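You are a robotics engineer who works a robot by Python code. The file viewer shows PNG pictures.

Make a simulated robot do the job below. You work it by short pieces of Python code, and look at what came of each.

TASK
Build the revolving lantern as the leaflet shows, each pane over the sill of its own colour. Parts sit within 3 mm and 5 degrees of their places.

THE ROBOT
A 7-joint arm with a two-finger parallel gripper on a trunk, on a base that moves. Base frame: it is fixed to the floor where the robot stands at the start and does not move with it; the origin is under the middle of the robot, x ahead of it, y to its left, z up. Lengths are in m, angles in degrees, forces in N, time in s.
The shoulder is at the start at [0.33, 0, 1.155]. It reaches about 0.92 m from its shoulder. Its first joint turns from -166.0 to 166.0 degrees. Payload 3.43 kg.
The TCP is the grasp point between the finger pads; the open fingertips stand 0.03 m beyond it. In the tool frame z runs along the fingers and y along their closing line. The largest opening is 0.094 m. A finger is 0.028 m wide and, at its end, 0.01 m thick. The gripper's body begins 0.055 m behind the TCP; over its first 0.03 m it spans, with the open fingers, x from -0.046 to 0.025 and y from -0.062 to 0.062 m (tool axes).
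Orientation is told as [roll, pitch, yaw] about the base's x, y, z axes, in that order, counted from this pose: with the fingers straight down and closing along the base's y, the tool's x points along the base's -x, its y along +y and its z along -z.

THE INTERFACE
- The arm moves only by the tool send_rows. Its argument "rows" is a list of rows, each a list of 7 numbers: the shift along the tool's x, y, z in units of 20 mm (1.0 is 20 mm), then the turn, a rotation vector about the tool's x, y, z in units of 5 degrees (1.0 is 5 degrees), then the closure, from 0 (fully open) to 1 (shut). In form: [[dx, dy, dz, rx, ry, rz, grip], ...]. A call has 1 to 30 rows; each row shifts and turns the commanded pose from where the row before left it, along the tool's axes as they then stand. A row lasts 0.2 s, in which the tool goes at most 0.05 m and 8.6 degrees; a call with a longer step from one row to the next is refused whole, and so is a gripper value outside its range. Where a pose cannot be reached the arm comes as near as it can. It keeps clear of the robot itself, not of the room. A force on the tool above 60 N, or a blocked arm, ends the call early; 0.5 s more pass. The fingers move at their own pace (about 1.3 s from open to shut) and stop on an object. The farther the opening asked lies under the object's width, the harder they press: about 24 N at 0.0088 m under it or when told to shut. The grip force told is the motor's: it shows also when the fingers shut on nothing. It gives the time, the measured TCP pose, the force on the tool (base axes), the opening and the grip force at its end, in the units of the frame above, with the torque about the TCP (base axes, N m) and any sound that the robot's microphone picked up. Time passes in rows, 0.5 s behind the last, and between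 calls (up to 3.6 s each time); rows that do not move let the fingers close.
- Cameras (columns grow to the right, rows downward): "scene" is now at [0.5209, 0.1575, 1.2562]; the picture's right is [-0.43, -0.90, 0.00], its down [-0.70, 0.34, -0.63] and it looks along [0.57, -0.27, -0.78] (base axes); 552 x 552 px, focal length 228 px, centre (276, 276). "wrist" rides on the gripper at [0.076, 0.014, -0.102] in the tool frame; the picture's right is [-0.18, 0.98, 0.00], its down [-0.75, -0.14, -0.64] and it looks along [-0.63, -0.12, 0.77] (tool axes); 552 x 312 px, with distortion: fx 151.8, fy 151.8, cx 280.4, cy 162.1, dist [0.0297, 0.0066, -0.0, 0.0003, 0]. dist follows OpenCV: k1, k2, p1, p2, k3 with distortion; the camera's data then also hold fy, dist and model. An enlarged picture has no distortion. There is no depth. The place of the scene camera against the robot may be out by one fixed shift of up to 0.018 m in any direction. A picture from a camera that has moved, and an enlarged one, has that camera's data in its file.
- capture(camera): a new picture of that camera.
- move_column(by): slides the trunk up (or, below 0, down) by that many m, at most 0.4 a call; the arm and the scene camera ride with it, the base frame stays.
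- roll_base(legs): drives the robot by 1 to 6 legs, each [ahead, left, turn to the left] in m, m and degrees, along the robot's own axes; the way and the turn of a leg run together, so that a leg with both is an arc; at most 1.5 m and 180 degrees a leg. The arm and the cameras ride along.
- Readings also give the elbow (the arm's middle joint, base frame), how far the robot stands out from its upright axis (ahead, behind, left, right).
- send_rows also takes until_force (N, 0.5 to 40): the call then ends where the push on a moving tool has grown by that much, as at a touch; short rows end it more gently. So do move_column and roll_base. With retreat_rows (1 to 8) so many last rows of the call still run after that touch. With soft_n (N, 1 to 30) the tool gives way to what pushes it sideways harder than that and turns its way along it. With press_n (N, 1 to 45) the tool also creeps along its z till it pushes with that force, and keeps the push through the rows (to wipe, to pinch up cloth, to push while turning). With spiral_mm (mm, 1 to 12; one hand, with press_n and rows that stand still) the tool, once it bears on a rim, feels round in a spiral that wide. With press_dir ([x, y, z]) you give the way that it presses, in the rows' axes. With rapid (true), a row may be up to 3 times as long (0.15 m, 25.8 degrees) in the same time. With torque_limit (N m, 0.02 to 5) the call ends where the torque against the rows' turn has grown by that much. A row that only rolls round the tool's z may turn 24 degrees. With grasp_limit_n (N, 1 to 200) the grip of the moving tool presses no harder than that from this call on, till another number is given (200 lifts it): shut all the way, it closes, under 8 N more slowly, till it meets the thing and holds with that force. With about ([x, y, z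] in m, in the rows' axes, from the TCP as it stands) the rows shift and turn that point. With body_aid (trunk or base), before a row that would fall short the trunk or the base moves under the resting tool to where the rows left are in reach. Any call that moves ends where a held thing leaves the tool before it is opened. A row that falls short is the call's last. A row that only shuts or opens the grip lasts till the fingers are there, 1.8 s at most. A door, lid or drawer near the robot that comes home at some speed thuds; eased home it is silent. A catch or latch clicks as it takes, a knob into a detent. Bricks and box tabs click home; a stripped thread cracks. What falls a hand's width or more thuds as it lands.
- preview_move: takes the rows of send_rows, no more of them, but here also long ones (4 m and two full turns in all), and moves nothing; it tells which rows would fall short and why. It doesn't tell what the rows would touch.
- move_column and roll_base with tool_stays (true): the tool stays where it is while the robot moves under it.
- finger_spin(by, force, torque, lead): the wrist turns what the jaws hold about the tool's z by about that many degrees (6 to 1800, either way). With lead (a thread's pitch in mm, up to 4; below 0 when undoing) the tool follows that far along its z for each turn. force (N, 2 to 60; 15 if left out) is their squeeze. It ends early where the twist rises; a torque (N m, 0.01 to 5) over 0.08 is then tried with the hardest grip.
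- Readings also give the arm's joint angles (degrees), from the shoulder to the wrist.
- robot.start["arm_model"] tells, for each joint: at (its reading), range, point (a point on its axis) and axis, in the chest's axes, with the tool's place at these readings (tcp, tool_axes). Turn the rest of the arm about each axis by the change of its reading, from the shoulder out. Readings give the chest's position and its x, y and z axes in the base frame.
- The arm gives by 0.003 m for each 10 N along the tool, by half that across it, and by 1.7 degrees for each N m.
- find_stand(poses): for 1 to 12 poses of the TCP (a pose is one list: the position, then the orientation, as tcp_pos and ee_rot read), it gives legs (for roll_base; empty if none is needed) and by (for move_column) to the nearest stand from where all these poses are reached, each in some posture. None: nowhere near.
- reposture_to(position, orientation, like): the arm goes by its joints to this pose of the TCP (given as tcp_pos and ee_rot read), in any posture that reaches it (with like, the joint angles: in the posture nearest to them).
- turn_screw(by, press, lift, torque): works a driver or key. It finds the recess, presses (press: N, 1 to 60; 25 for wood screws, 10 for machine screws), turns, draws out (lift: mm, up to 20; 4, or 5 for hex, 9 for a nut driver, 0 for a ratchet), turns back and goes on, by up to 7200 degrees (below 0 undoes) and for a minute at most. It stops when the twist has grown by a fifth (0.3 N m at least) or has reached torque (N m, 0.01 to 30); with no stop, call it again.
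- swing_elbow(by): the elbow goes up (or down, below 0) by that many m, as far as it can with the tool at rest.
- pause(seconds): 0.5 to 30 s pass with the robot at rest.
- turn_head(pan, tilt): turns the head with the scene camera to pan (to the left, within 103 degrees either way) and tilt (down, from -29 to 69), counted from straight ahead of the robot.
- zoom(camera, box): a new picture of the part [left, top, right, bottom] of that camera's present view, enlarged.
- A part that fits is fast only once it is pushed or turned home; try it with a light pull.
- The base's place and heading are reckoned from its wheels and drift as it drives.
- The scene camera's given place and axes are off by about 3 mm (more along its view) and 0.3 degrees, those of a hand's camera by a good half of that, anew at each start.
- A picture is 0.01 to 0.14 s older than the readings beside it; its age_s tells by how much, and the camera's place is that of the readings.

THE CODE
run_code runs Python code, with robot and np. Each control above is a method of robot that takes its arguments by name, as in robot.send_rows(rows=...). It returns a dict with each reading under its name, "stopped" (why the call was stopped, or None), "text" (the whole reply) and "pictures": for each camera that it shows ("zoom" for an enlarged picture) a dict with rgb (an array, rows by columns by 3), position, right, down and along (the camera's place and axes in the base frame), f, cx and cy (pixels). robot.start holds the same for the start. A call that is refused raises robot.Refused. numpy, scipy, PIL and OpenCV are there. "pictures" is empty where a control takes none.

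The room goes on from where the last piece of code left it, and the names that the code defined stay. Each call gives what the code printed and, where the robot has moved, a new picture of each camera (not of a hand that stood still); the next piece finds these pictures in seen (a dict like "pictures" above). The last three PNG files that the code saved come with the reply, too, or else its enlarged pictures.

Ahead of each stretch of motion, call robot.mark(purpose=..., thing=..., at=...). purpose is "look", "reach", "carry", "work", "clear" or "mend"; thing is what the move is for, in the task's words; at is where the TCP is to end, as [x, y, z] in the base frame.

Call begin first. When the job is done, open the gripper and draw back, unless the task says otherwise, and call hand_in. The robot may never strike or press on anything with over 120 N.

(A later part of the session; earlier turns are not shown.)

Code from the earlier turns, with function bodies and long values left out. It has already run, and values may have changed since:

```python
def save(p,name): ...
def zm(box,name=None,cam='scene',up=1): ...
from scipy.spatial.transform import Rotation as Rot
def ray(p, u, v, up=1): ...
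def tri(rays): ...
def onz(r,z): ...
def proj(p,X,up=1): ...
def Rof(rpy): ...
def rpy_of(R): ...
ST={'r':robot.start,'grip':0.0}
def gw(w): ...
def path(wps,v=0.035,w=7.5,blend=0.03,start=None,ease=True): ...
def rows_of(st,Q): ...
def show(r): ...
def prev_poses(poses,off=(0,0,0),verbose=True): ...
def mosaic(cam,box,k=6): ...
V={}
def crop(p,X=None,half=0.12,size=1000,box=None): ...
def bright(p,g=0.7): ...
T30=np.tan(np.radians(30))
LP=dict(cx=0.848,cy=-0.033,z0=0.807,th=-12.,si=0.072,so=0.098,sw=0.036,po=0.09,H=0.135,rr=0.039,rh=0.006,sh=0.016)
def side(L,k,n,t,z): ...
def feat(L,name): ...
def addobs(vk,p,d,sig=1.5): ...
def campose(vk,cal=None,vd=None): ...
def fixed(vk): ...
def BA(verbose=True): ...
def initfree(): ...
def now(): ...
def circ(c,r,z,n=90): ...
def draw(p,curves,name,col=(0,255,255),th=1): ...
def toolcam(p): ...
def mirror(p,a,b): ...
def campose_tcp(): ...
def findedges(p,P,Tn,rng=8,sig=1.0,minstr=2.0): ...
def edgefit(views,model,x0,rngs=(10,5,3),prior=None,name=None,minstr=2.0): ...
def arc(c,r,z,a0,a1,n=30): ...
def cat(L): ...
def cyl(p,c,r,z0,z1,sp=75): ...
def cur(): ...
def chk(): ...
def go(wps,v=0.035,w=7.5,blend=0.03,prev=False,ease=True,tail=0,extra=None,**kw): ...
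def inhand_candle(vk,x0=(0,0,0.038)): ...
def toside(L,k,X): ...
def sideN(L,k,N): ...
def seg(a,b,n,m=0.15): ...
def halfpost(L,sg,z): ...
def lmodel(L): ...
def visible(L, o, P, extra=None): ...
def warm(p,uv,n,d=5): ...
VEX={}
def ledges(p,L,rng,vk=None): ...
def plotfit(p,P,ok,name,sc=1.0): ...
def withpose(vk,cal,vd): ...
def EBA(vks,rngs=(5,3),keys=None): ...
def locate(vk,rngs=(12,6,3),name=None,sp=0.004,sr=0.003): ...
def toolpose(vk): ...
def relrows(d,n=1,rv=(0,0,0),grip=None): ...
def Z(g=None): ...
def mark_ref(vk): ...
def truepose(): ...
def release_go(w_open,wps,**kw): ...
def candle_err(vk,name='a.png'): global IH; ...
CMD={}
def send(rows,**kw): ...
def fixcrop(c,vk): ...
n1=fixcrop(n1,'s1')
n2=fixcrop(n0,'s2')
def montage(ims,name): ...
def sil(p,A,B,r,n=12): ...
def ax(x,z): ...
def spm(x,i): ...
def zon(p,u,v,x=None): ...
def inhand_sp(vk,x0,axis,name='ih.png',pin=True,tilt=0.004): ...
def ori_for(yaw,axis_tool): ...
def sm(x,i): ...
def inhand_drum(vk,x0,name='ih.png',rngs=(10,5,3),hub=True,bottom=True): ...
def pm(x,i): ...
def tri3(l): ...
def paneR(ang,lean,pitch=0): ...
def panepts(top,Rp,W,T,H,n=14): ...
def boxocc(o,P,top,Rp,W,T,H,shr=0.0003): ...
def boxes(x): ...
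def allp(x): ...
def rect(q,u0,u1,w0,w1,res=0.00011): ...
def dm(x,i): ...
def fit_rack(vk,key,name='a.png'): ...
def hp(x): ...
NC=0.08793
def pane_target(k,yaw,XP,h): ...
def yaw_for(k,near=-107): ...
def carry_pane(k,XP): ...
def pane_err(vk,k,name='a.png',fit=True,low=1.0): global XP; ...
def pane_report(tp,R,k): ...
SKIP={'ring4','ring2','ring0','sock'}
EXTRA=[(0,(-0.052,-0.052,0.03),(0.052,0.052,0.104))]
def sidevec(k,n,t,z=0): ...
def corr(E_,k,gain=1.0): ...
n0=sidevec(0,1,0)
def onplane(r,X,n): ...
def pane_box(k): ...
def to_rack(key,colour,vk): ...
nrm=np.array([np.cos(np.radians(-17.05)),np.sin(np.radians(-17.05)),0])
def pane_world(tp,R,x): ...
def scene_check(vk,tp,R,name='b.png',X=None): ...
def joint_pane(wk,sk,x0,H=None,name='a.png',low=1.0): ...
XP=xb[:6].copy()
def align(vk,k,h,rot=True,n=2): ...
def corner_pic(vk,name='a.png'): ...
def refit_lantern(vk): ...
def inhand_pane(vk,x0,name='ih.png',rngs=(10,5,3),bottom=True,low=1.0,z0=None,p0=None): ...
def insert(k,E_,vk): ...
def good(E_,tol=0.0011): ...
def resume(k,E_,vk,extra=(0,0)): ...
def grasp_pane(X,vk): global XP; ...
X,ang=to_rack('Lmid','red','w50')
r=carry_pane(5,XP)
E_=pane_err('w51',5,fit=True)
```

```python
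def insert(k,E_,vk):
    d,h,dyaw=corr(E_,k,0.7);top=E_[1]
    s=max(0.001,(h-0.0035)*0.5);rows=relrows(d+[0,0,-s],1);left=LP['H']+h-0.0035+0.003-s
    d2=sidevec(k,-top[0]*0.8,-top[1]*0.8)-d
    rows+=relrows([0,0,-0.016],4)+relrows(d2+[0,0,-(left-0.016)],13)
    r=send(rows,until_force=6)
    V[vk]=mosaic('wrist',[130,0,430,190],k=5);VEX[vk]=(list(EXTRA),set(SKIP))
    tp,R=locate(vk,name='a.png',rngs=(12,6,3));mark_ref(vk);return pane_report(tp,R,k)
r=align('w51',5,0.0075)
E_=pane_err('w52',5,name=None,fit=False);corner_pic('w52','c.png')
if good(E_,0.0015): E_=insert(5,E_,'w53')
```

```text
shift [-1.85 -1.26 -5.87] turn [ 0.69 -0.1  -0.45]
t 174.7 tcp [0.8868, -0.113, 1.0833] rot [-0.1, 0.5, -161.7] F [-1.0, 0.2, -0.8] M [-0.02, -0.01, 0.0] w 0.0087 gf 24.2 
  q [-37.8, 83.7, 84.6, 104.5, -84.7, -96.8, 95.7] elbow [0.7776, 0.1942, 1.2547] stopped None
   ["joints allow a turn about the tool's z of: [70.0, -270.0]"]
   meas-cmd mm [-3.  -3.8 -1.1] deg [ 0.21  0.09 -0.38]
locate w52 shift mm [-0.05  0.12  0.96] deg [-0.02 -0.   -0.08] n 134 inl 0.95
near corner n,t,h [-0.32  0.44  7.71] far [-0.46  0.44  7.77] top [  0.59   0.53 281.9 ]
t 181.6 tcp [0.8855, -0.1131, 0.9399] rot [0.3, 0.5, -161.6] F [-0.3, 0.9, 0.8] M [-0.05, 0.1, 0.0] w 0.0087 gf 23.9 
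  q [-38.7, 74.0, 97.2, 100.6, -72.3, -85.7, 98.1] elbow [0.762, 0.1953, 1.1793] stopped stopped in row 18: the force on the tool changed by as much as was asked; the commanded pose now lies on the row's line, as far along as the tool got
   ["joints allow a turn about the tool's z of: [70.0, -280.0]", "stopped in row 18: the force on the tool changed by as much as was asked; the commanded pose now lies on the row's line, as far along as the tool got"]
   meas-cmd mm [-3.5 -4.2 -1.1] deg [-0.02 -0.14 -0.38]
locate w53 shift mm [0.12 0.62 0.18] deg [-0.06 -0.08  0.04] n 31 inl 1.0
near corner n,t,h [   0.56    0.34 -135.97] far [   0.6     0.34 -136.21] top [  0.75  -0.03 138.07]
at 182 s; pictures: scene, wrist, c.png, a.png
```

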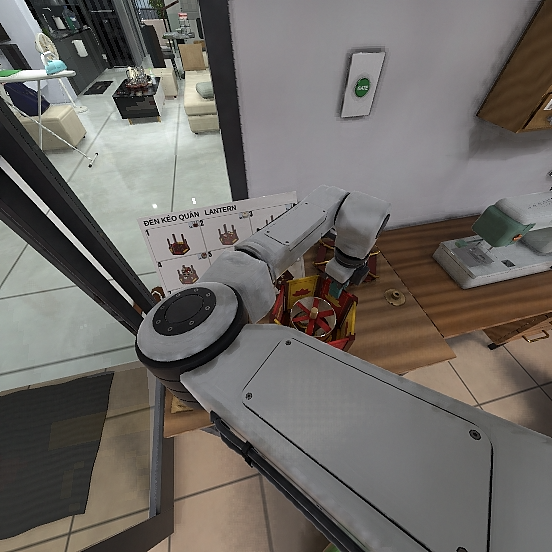

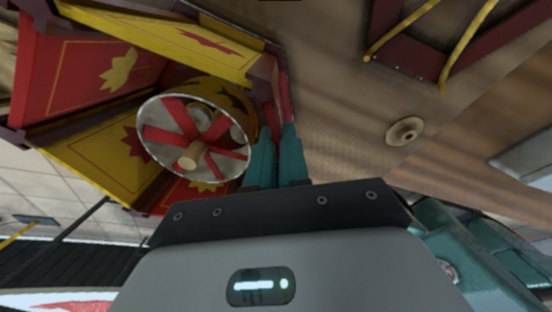

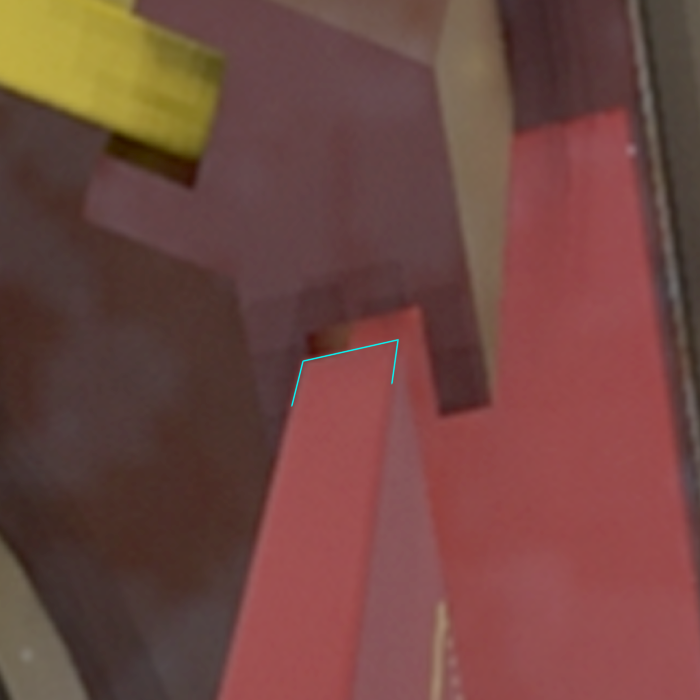

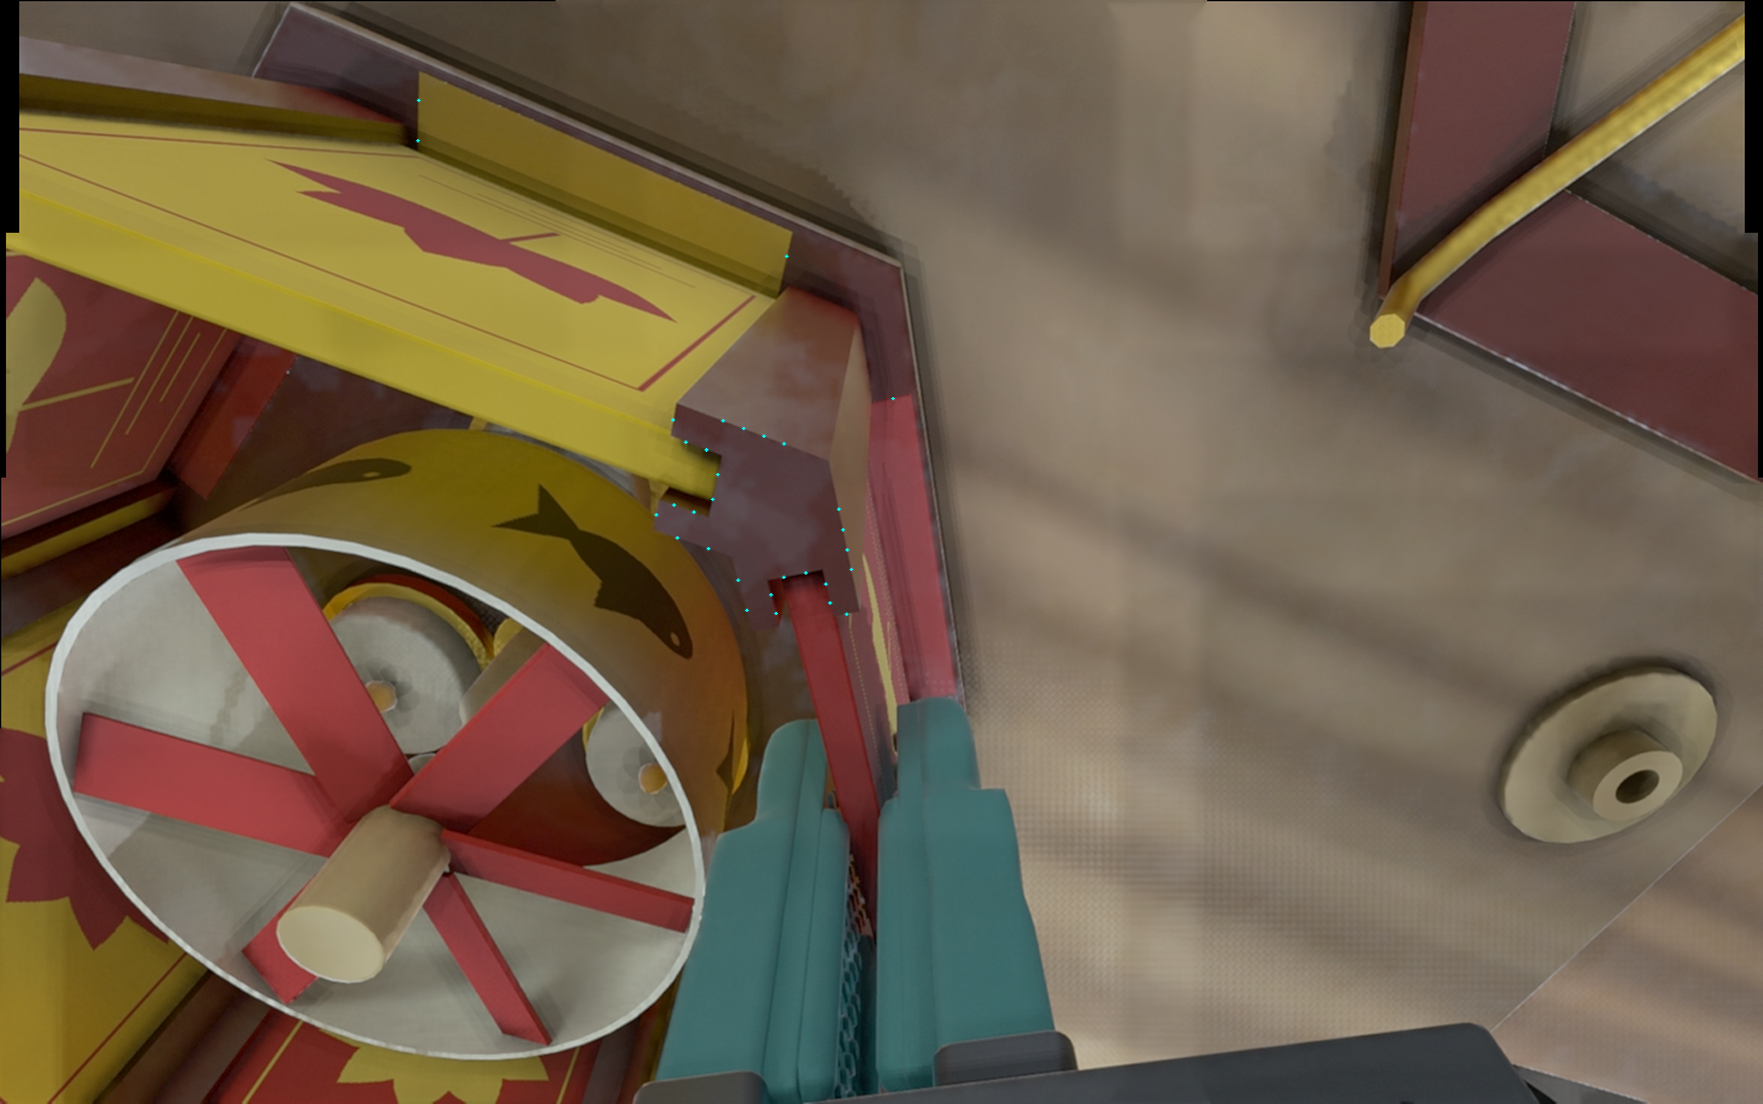

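```python
EXTRA.append(pane_box(5))
RC=[1.047,-0.30,0.81]
CR={k:crop(fixed(k),RC,0.135,1000) for k in['s1','s2','w29']}
for k,n in zip(CR,'abc'): save(bright(CR[k],0.75),n+'.png')
```

```text
at 182 s; pictures: a.png, b.png, c.png
```

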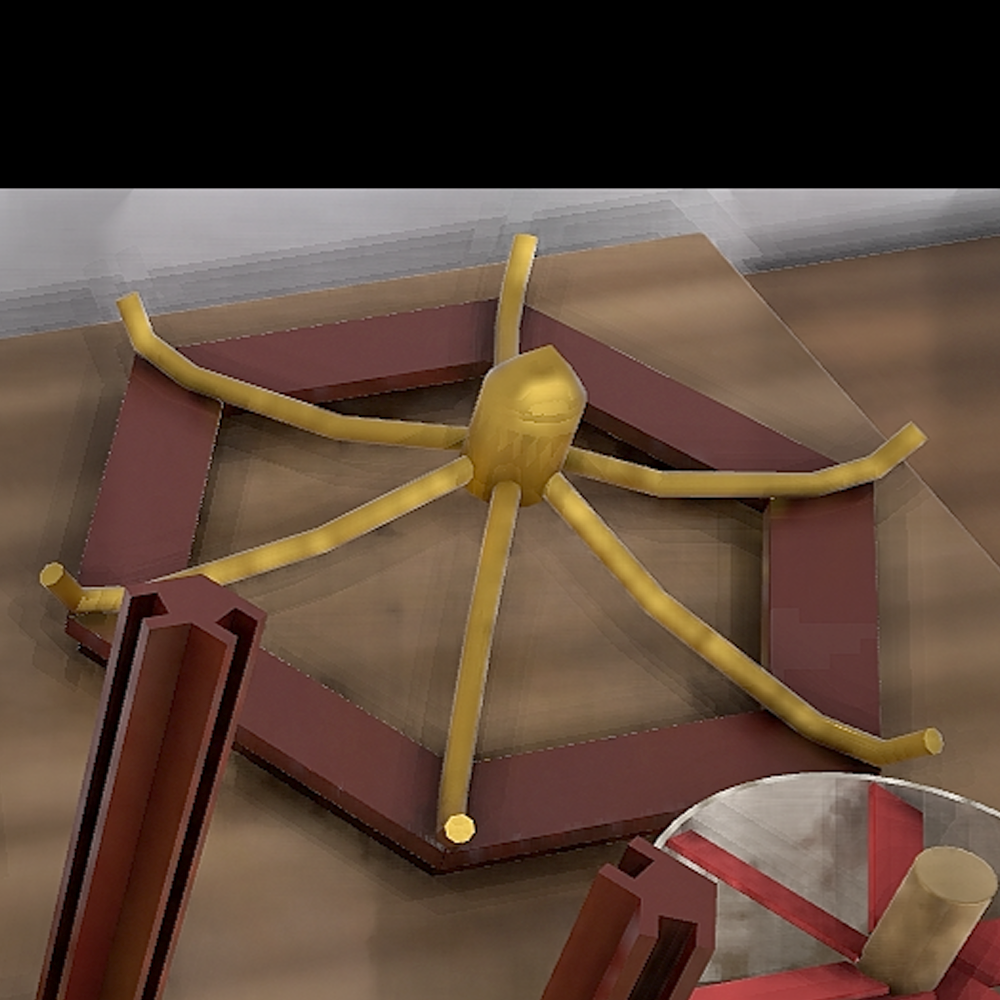

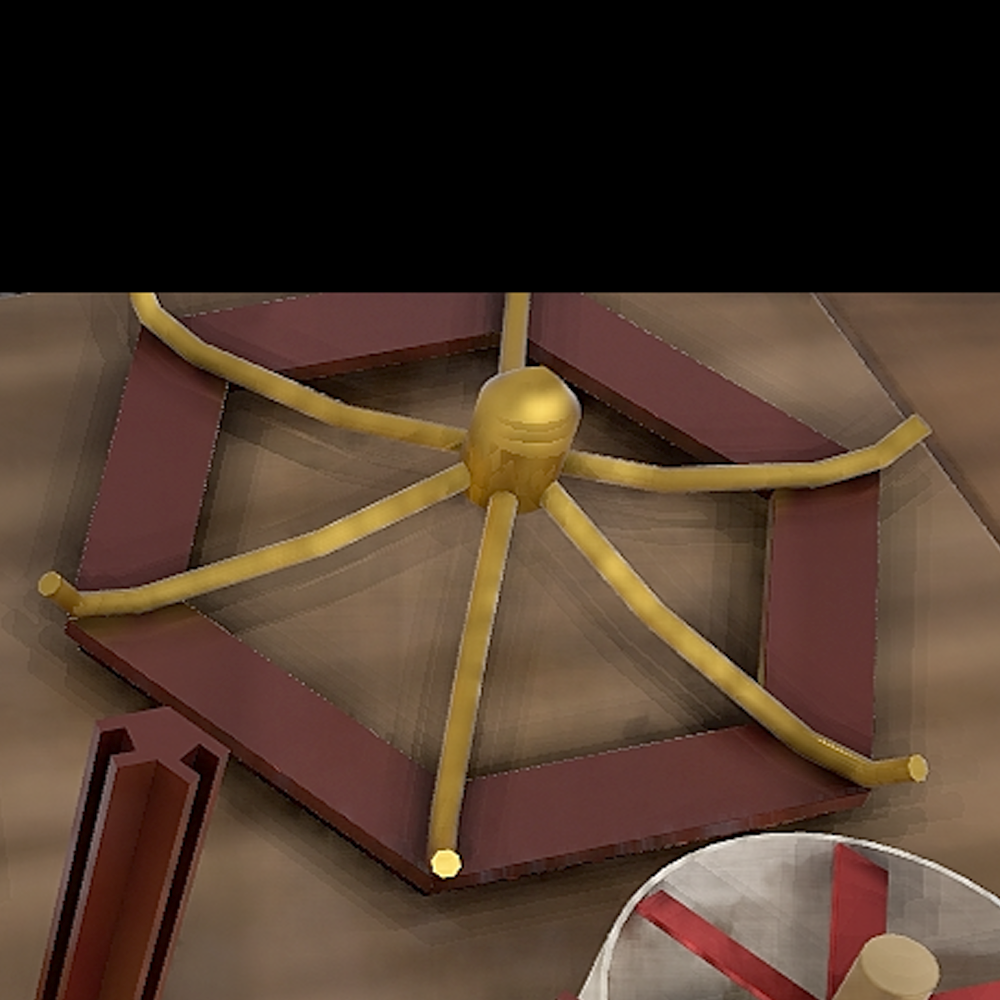

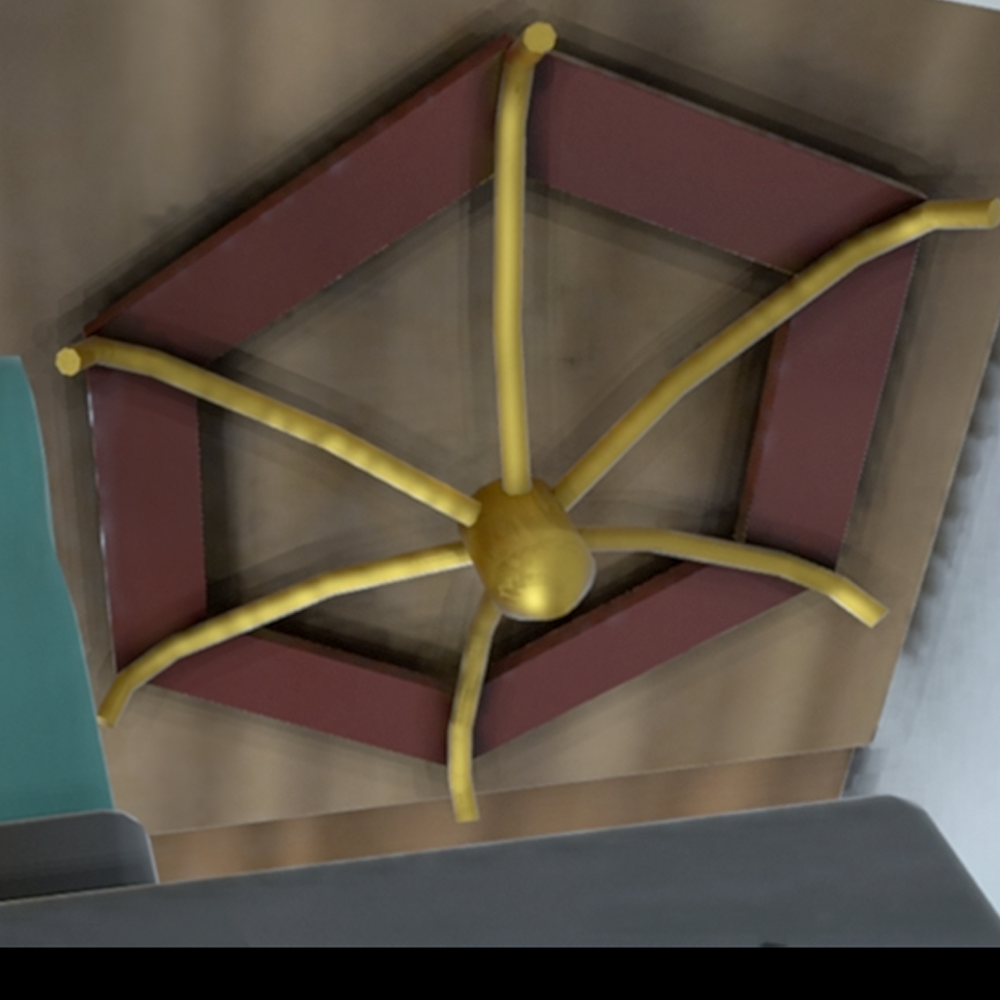

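```python
tips={'a':[('s1',(459,828)),('s2',(445,862)),('w29',(68,361))],'b':[('s1',(52,574)),('s2',(49,584)),('w29',(539,37))],'c':[('s1',(933,741)),('s2',(918,768)),('w29',(105,722))],'d':[('s1',(920,432)),('s2',(924,424)),('w29',(467,818))],'e':[('s1',(525,238)),('w29',(879,618))],'f':[('s1',(128,298)),('w29',(996,211))]}
TP=np.array([tri([ray(CR[k],*uv) for k,uv in l])[0] for l in tips.values()]);print(TP);c0=TP.mean(0);print(c0,np.degrees(np.arctan2(*(TP-c0)[:,1::-1].T))%60,np.linalg.norm((TP-c0)[:,:2],axis=1))
print('apex',tri([ray(CR['s1'],551,345),ray(CR['s2'],545,367)]))
def hexpts(c,th,ap,z,ks=range(6),m=0.2,n=10):
    L=[]
    for k in ks:
        a=np.radians(th+60*k);nn=np.array([np.cos(a),np.sin(a),0]);tt=np.array([-np.sin(a),np.cos(a),0]);b=np.r_[c[:2],z]+nn*ap
        L.append(seg(b-tt*ap*T30,b+tt*ap*T30,n,m))
    return L
vs=[fixed(k) for k in('s0','s1','s2','w29','w4b')]
th0=np.mean(np.degrees(np.arctan2(*(TP-c0)[:,1::-1].T))%60)-30;print(th0)
def far_sides(p,c,th,sg):
    return [k for k in range(6) if sg*((p['position'][:2]-c[:2])@[np.cos(np.radians(th+60*k)),np.sin(np.radians(th+60*k))]-0.09)<0]
def rm(x,i):
    p=vs[i];return cat(hexpts(x,x[2],x[3],x[5],far_sides(p,c0,th0,1))+hexpts(x,x[2],x[4],x[5],far_sides(p,c0,th0,-1))+[sil(p,np.r_[x[:2],0.846],np.r_[x[:2],0.856],x[6],5)])
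XR=edgefit(vs,rm,[c0[0],c0[1],th0,0.103,0.078,0.795,0.012],rngs=(14,8,4,3),name='a.png')
q=CR['s1']
cs=[]
for ap,z,col in[(XR[3],XR[5],(0,255,255)),(XR[3],XR[5]-0.006,(0,255,0)),(0.099,0.7815,(255,0,255))]:
    a=np.radians(XR[2]+30+60*np.arange(7));cs.append((np.c_[XR[0]+ap/np.cos(np.pi/6)*np.cos(a),XR[1]+ap/np.cos(np.pi/6)*np.sin(a),np.full(7,z)],col))
cs+=[(circ(XR,XR[6],z),(255,255,255)) for z in(0.83,0.86)]
draw(bright(crop(fixed('s0'),[XR[0],XR[1],0.81],0.13,1200),0.6),cs,'b.png')
```

```text
[[ 0.9522 -0.2126  0.8115]
 [ 1.0727 -0.1737  0.8112]
 [ 0.9258 -0.3375  0.8107]
 [ 1.0198 -0.4225  0.8102]
 [ 1.1402 -0.3824  0.811 ]
 [ 1.1683 -0.2603  0.8091]]
[ 1.0465 -0.2982  0.8106] [17.7938 18.1217 18.0389 17.8731 18.0386 17.2839] [0.1273 0.1272 0.1269 0.1271 0.126  0.1275]
apex (array([ 1.0458, -0.2976,  0.8614]), [np.float64(0.000215025725428148), np.float64(0.0002150257254279912)])
-12.141656569585773
fit [  1.0463  -0.2975 -11.9651   0.104    0.0756   0.7948   0.0129] n 314 med 0.32 inl 0.91
at 182 s; pictures: a.png, b.png
```

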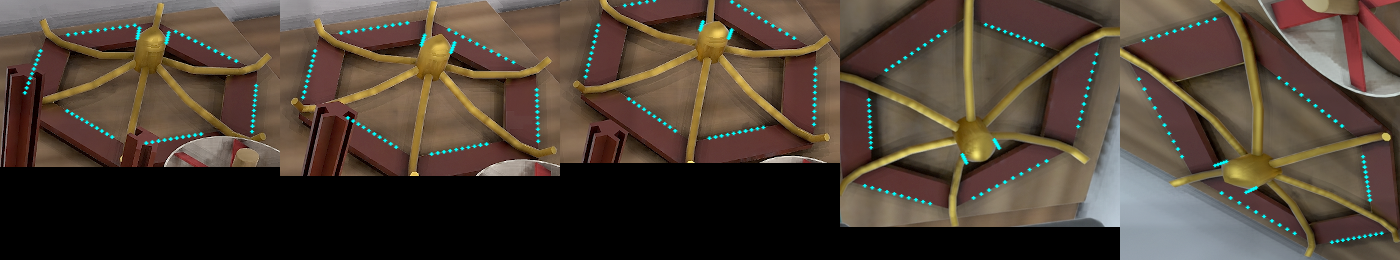

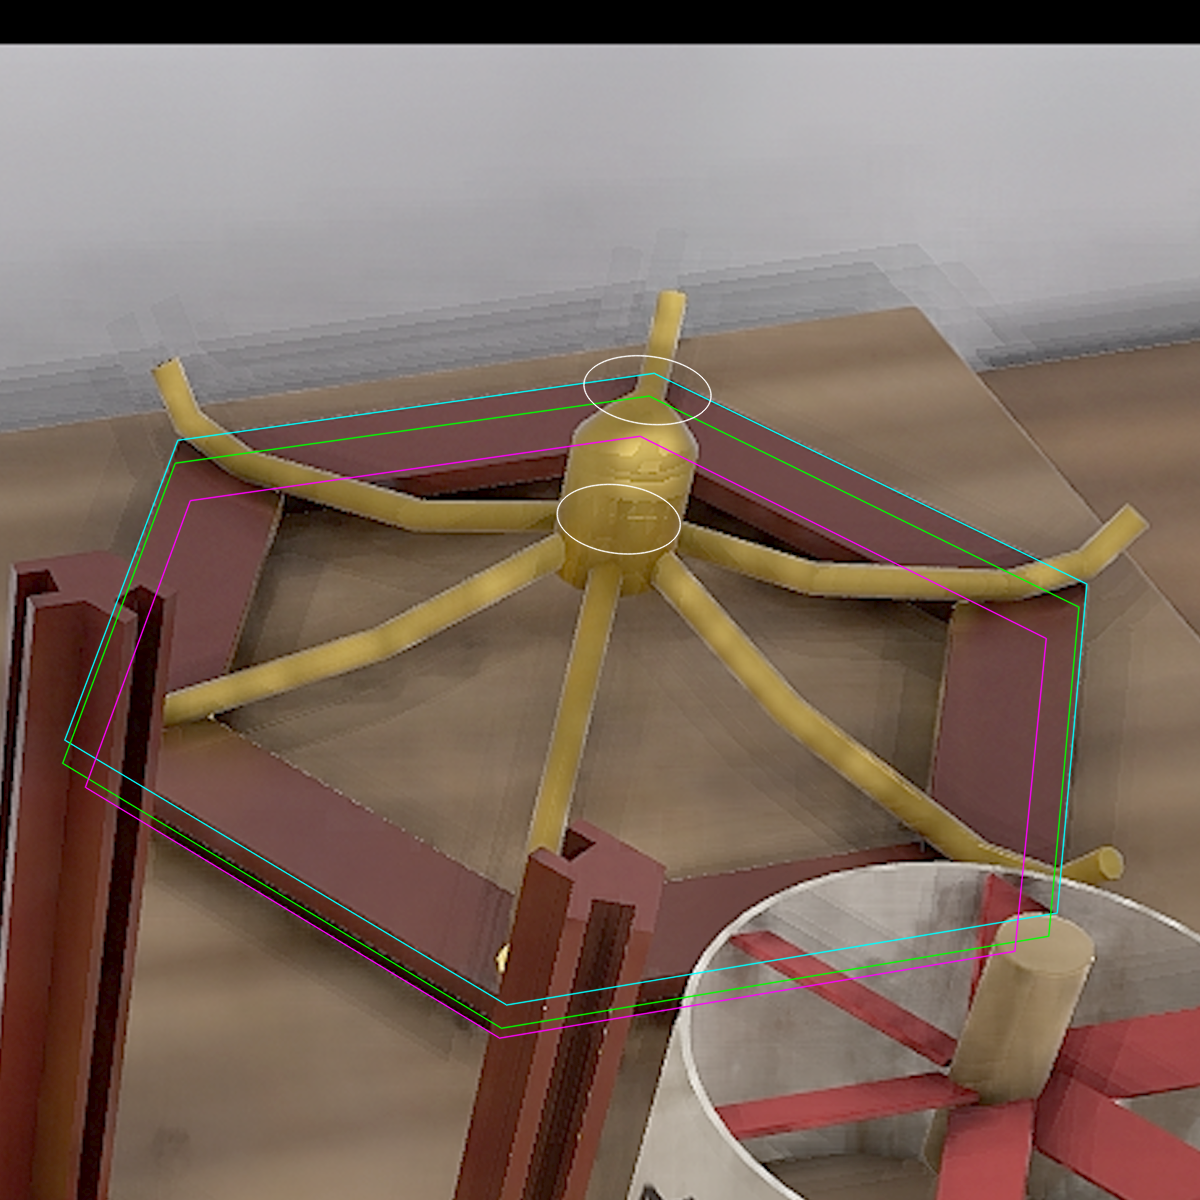

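```python
p,e=cur();y0=ST['yaw']
print('gate box',tri([ray(n0,338,38),ray(n1,372,46),ray(n2,357,115)]))
robot.mark(purpose='reach',thing='roof',at=[float(XR[0]),float(XR[1]),0.862])
r=release_go(0.0225,[([p[0],p[1],0.965],[e[0],e[1],y0]),([p[0],p[1],0.997],[0,0,y0+4]),([XR[0],XR[1],0.975],[0,0,-106],gw(0.048)),([XR[0],XR[1],0.90],[0,0,-102])],blend=[0.003,0.018,0.05],tail=0)
V['w54']=mosaic('wrist',[140,0,420,200],k=5);save(bright(V['w54']),'a.png')
```

```text
Traceback (most recent call last):
  File "code94", line 3, in <module>
    print('gate box',tri([ray(n0,338,38),ray(n1,372,46),ray(n2,357,115)]))
                          ~~~^^^^^^^^^^^
  File "code6", line 8, in ray
    x=(u-p['cx'])/p['f']; y=(v-p['cy'])/p.get('fy',p['f'])
         ~^^^^^^
IndexError: only integers, slices (`:`), ellipsis (`...`), numpy.newaxis (`None`) and integer or boolean arrays are valid indices
at 182 s; pictures: none, as the robot has not moved
```

```python
ns0=fixcrop(robot.start['pictures']['scene'],'s0');ns1=fixcrop(robot.start['pictures']['scene'],'s1');ns2=fixcrop(robot.start['pictures']['scene'],'s2')
print('gate box',tri([ray(ns0,338,38),ray(ns1,372,46),ray(ns2,357,115)]))
p,e=cur();y0=ST['yaw']
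robot.mark(purpose='reach',thing='roof',at=[float(XR[0]),float(XR[1]),0.862])
r=release_go(0.0225,[([p[0],p[1],0.965],[e[0],e[1],y0]),([p[0],p[1],0.997],[0,0,y0+4]),([XR[0],XR[1],0.975],[0,0,-106],gw(0.048)),([XR[0],XR[1],0.90],[0,0,-102])],blend=[0.003,0.018,0.05],tail=0)
V['w54']=mosaic('wrist',[140,0,420,200],k=5);save(bright(V['w54']),'a.png')
```

```text
gate box (array([ 1.1953, -0.3253,  1.1916]), [np.float64(0.0017316439387538647), np.float64(0.0021410304435565677), np.float64(0.0010357229316226143)])
t 185.3 tcp [1.0465, -0.2974, 0.8992] rot [0.1, 0.3, -102.3] F [0.1, 0.3, 0.1] M [0.02, -0.02, -0.01] w 0.0507 gf 0.1 
  q [6.3, 71.8, 80.5, 31.8, -72.0, -79.4, 64.0] elbow [0.8099, -0.0721, 1.175] stopped None
   ["joints allow a turn about the tool's z of: [100.0, -230.0]"]
   meas-cmd mm [-5.3 -6.6 -1.7] deg [ 0.18 -0.26 -0.7 ]
pose [ 1.0455 -0.2988  0.8989] [   0.08    0.22 -102.32]
   err mm [-0.7 -1.3 -1.1]
at 185 s; pictures: scene, wrist, a.png
```

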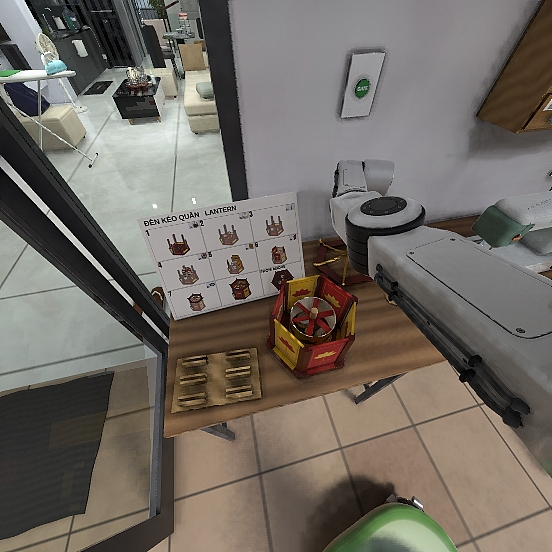

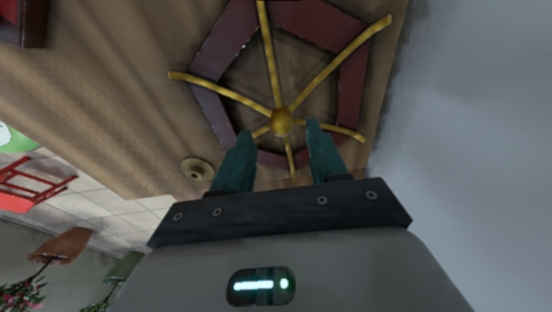

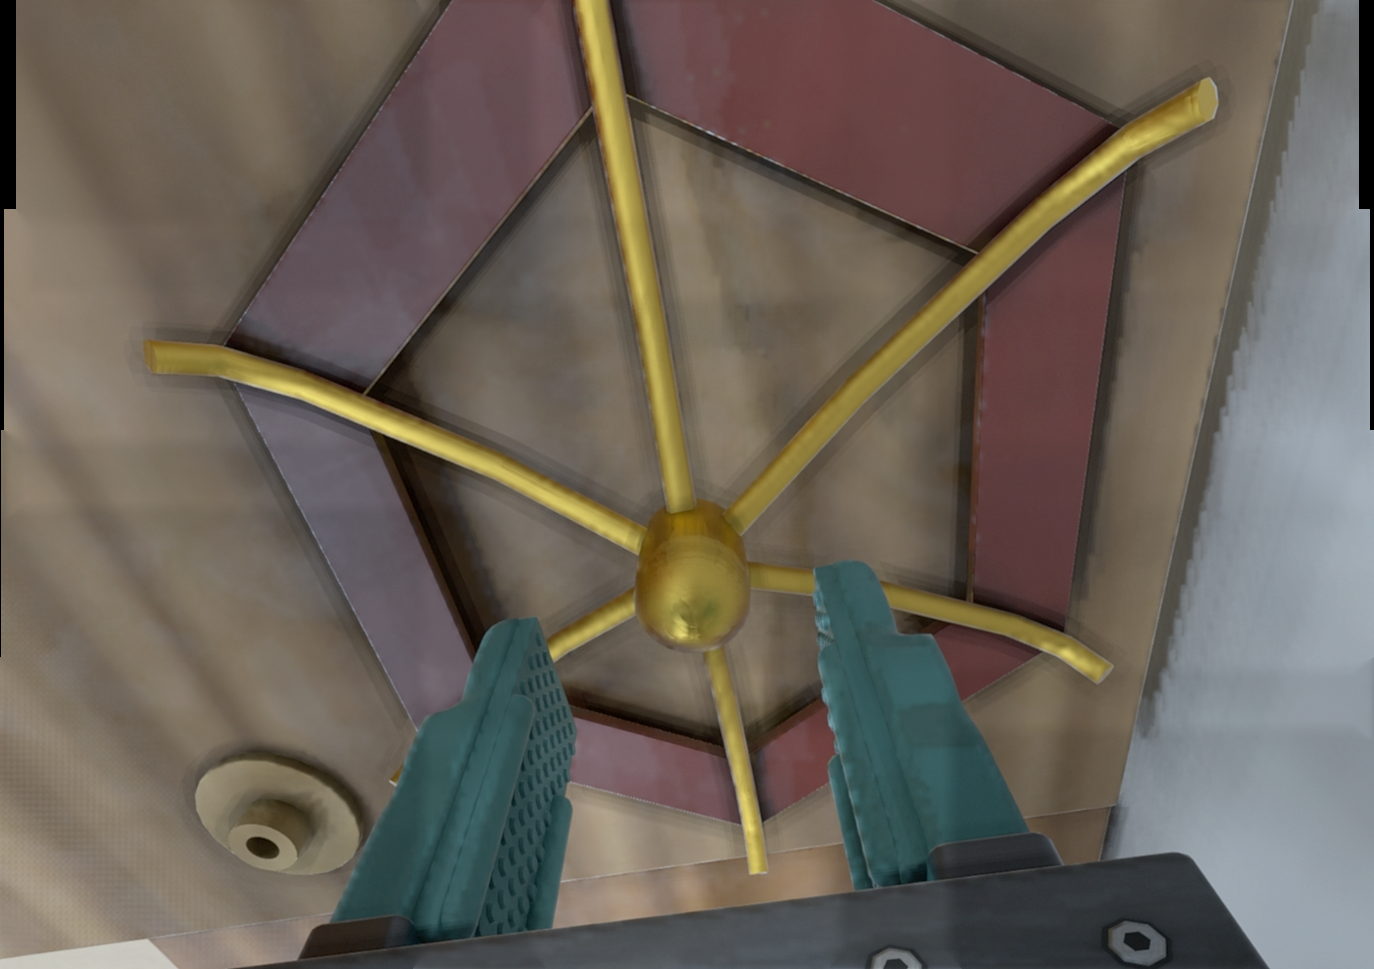

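```python
refit_lantern('s24');q=fixed('s24')
V['w53']['x']=0
for k in range(6):
    def m(x,i): return cat([seg(side(LP,k,NC+x[0]+s*0.00245,-0.036,x[1]),side(LP,k,NC+x[0]+s*0.00245,0.036,x[1]),14,0.0) for s in(1,-1)])
    vs=[q]+([fixed('w51')] if k in(0,1,2,3) else [fixed('w46')] if k==4 else [])
    print(k,end=' ');edgefit(vs,m,[0,0.138],rngs=(5,3),prior=lambda x:np.array([x[0]/0.0005]),minstr=1.0)
def inhand_roof(vk,x0,name='ih.png',rngs=(10,5,3)):
    q=toolcam(V[vk])
    def m(x,i):
        P,T=cat(hexpts((0,0),30,0.104,0,[0,5],0.15,14)+hexpts((0,0),30,0.104,0,[1,4],0.25,8)+hexpts((0,0),30,0.0757,0,[0,5],0.15,14)+hexpts((0,0),30,0.0757,0,[1,4],0.25,8)+[seg(np.array([-0.1201,0,0])+np.array([0.5,s*0.866,0])*0.008,np.array([-0.1201,0,0])+np.array([0.5,s*0.866,0])*0.02,4,0) for s in(1,-1)])
        return P@Rot.from_rotvec(x[3:6]).as_matrix().T+x[:3],T@Rot.from_rotvec(x[3:6]).as_matrix().T
    x=edgefit([q],m,x0,rngs=rngs,name=name,minstr=1.0);print('  roof mm',(x[:3]*1000).round(2),'deg',np.degrees(x[3:]).round(2));return x
p,e=cur();R=Rof(e);Rr=R.T@Rof([0,0,XR[2]-90])
XH=inhand_roof('w54',[*(R.T@(np.r_[XR[:2],XR[5]]-p)),*Rot.from_matrix(Rr).as_rotvec()])
print(p+R@XH[:3])
```

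```text
lantern [  0.8589  -0.0292 -11.718 ] moved [ 0.03 -0.17 -0.01] n 161 inl 0.85
0 fit [0.0004 0.1378] n 57 med 0.24 inl 1.0
1 fit [-0.0004  0.1377] n 57 med 0.3 inl 0.75
2 fit [-0.0004  0.1379] n 57 med 0.21 inl 1.0
3 fit [-0.0004  0.1379] n 56 med 0.49 inl 0.89
4 fit [0.0009 0.1346] n 52 med 0.24 inl 0.98
5 fit [0.     0.1371] n 29 med 0.05 inl 1.0
fit [-0.0009  0.0013  0.104   0.0103  0.0059 -0.0047] n 85 med 0.16 inl 0.8
  roof mm [ -0.88   1.33 103.95] deg [ 0.59  0.34 -0.27]
[ 1.0469 -0.2996  0.7949]
at 185 s; pictures: b.png, ih.png
```

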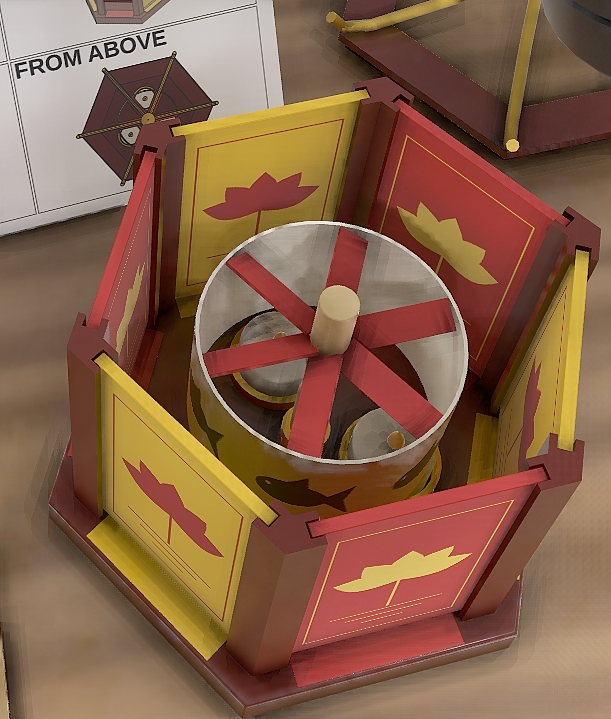

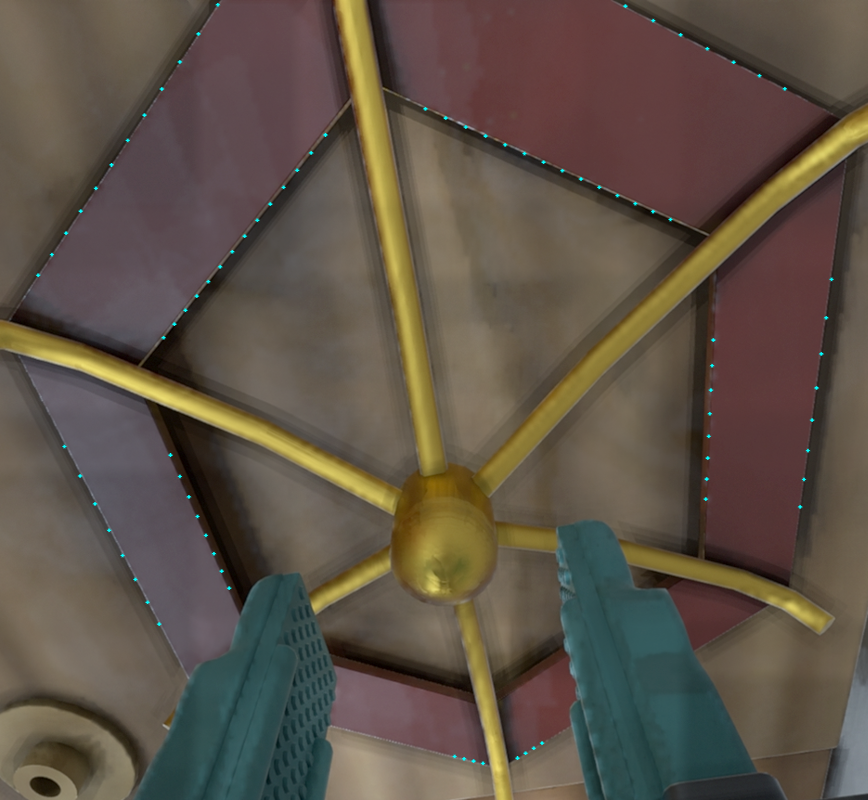

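```python
print(ST, LP, XR)
print(cur())
a=robot.capture(camera='wrist'); b=robot.capture(camera='scene')
from PIL import Image
Image.fromarray(a['pictures']['wrist']['rgb']).resize((1104,624)).save('a.png')
Image.fromarray(b['pictures']['scene']['rgb']).resize((1104,1104)).save('b.png')
```

```text
{'r': {'stopped': None, 'text': "clock: 185.3\ntcp_pos: [1.0465, -0.2974, 0.8992]\nee_rot: [0.1, 0.3, -102.3]\ncontact_force: [0.1, 0.3, 0.1]\nmoment: [0.02, -0.02, -0.01]\ngrip_width: 0.0507\ngrip_force: 0.1\njoint angles: [6.3, 71.8, 80.5, 31.8, -72.0, -79.4, 64.0]\nelbow: [0.8099, -0.0721, 1.175]\njoints allow a turn about the tool's z of: [100.0, -230.0]\ntrunk travel left (down, up): [-0.48, 0.13]\nrobot x, y, heading: [0.1317, -0.0003, 0.0]\nstands out: [1.003, 0.45, 0.29, 0.347]\nchest position: [0.4634, 0.0007, 1.2861]\nchest axes: [[1.0, -0.0003, -0.0002], [0.0003, 1.0, 0.0], [0.0002, 0.0, 1.0]]\nhead pan, tilt: [-25.5, 51.2]", 'clock': 185.3, 'tcp_pos': [1.0465, -0.2974, 0.8992], 'ee_rot': [0.1, 0.3, -102.3], 'contact_force': [0.1, 0.3, 0.1], 'moment': [0.02, -0.02, -0.01], 'grip_width': 0.0507, 'grip_force': 0.1, 'joint angles': [6.3, 71.8, 80.5, 31.8, -72.0, -79.4, 64.0], 'elbow': [0.8099, -0.0721, 1.175], "joints allow a turn about the tool's z of": [100.0, -230.0], 'trunk travel left (down, up)': [-0.48, 0.13], 'robot x, y, heading': [0.1317, -0.0003, 0.0], 'stands out': [1.003, 0.45, 0.29, 0.347], 'chest position': [0.4634, 0.0007, 1.2861], 'chest axes': [[1.0, -0.0003, -0.0002], [0.0003, 1.0, 0.0], [0.0002, 0.0, 1.0]], 'head pan, tilt': [-25.5, 51.2], 'pictures': {}}, 'grip': 0.4893617021276596, 'yaw': np.float64(-102.0), 'ck': 185.3, 'cp': (array([ 1.0455, -0.2988,  0.8989]), array([   0.0786,    0.2179, -102.3201])), 'off': array([0.0003, 0.0005, 0.0001]),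 'offR': array([[ 1.    , -0.0007, -0.0013],
       [ 0.0007,  1.    ,  0.0011],
       [ 0.0013, -0.0011,  1.    ]])} {'cx': np.float64(0.8588675289111303), 'cy': np.float64(-0.029188535865718422), 'z0': np.float64(0.8014997944841593), 'th': np.float64(-11.717987357598181), 'si': np.float64(0.07592443498967008), 'so': np.float64(0.10268991467348812), 'sw': np.float64(0.03698129070377532), 'po': np.float64(0.09402868800003848), 'H': np.float64(0.13966211218724048), 'rr': np.float64(0.039972369865420236), 'rh': np.float64(0.006742361290428896), 'sh': np.float64(0.015738611374951486), 'pi': np.float64(0.08180825339827415), 'gi': np.float64(0.08488134671929806), 'go': np.float64(0.09098829811418359), 'tl': np.float64(0.03895413766796029), 'tg': np.float64(0.044115630159587874), 'ri': np.float64(0.019575752449977914), 'ro': np.float64(0.022953582193851865), 'ki': np.float64(0.00517648912666029), 'ko': np.float64(0.011020975199663871)} [  1.0463  -0.2975 -11.9651   0.104    0.0756   0.7948   0.0129]
(array([ 1.0455, -0.2988,  0.8989]), array([   0.0786,    0.2179, -102.3201]))
at 185 s; pictures: a.png, b.png
```

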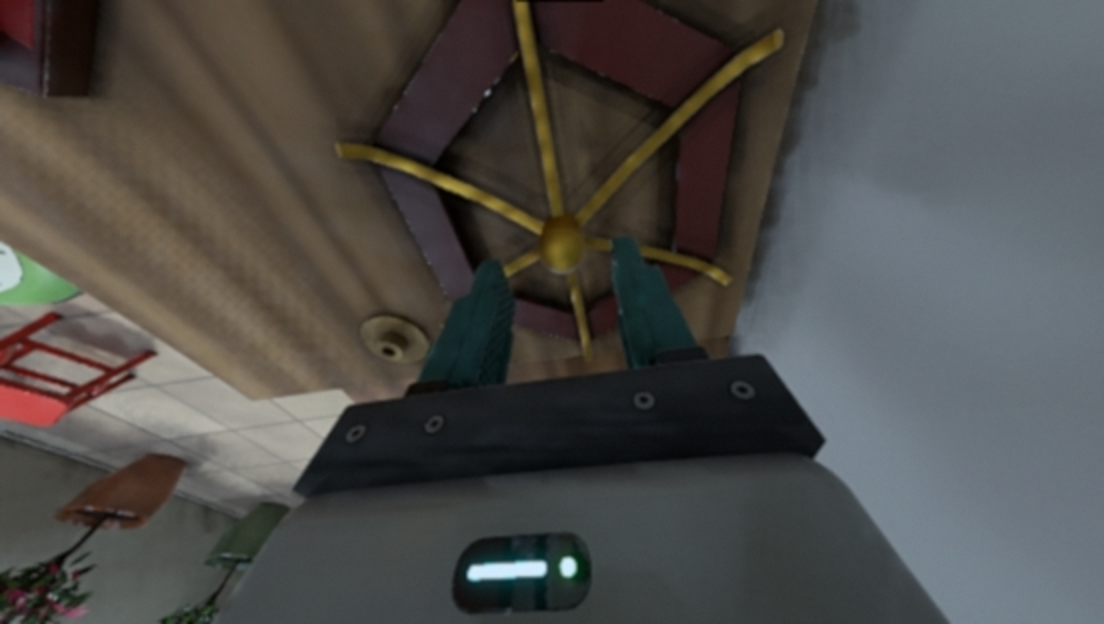

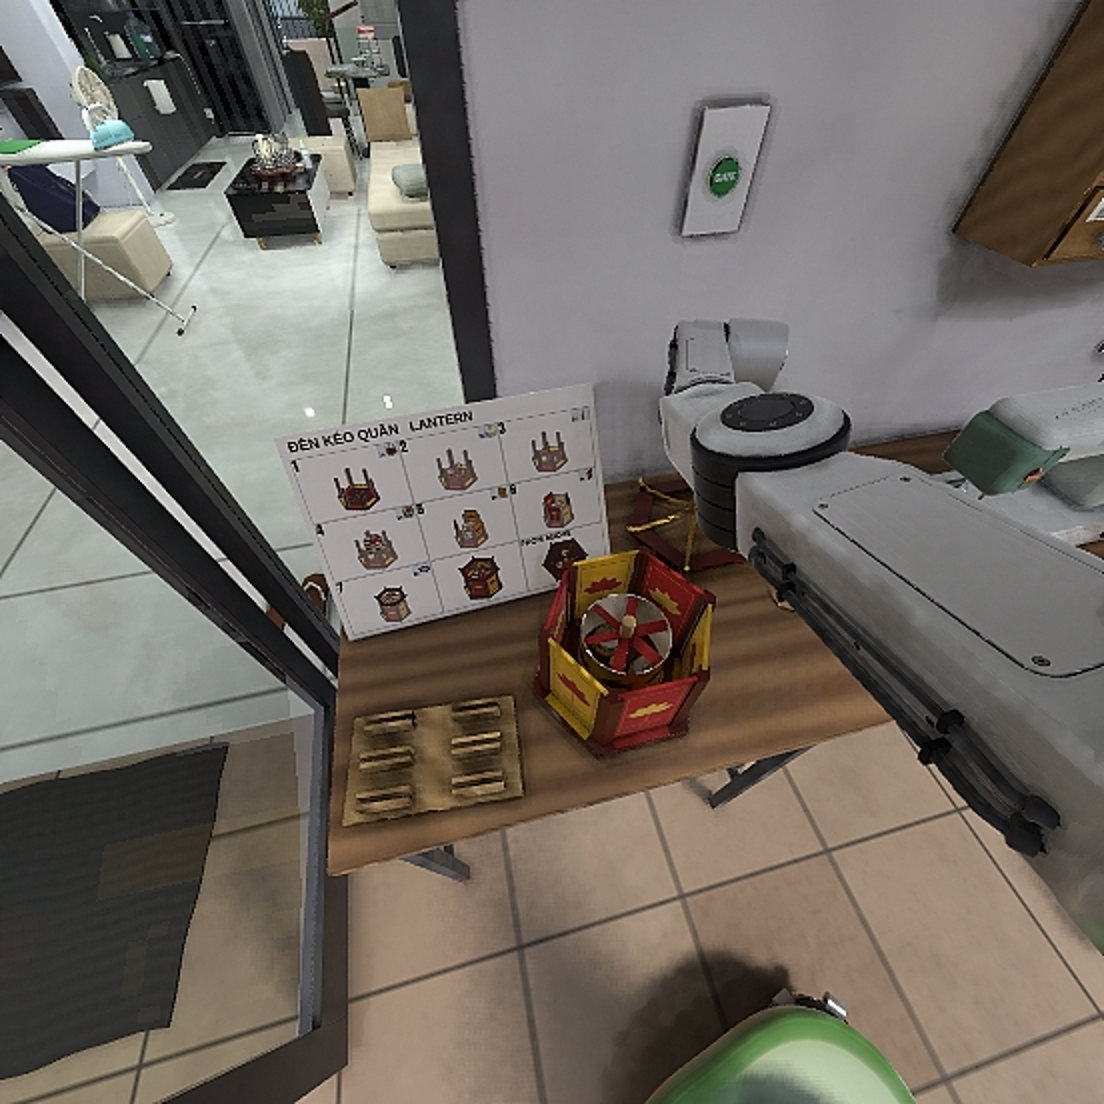

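```python
print(CMD, XH)
V['s_lf']=mosaic('scene',[170,262,310,322],k=6)
Image.fromarray(V['s_lf']['rgb']).resize((V['s_lf']['rgb'].shape[1]*3//2,V['s_lf']['rgb'].shape[0]*3//2),Image.LANCZOS).save('a.png')
print(list(V.keys()))
```

```text
{'p': array([ 1.0509, -0.2923,  0.9006]), 'R': array([[ 0.2014,  0.9795, -0.0025],
       [ 0.9795, -0.2014,  0.0003],
       [-0.0002, -0.0025, -1.    ]]), 'e': array([-0.0053, -0.0066, -0.0017])} [-0.0009  0.0013  0.104   0.0103  0.0059 -0.0047]
['s0', 's1', 'w1', 's2', 'w2', 'w2b', 'w3', 'h1', 'w4', 'w4b', 's3', 'w5', 'w6', 'w7', 'w8', 'w9', 'h2', 'w10', 'w11', 'w12', 'w13', 'w14', 'h3', 'w15', 'w16', 'w17', 'w18', 's4', 'w18b', 'w19', 'h4', 'w20', 'w21', 'w22', 'w23', 'w24', 's5', 'h5', 'w25', 's6', 'w26', 'w27', 's7', 'w28', 's8', 'sL', 'h6', 's9', 'w29', 'w30', 's10', 'w31', 's11', 'w32', 's12', 'w33', 's13', 'h7', 'w34', 's14', 'w35', 's15', 'w36', 'w37', 's16', 'h8', 'w38', 's17', 'w39', 'w40', 's18', 'h9', 'w41', 's19', 'w42', 'w43', 'w44', 'w45', 's20', 'h10', 'w46', 's21', 'w47', 'w48', 'w49', 'w50', 's22', 'h11', 'w51', 's23', 'w52', 'w53', 'w54', 's24', 's_lf']
at 185 s; pictures: a.png
```

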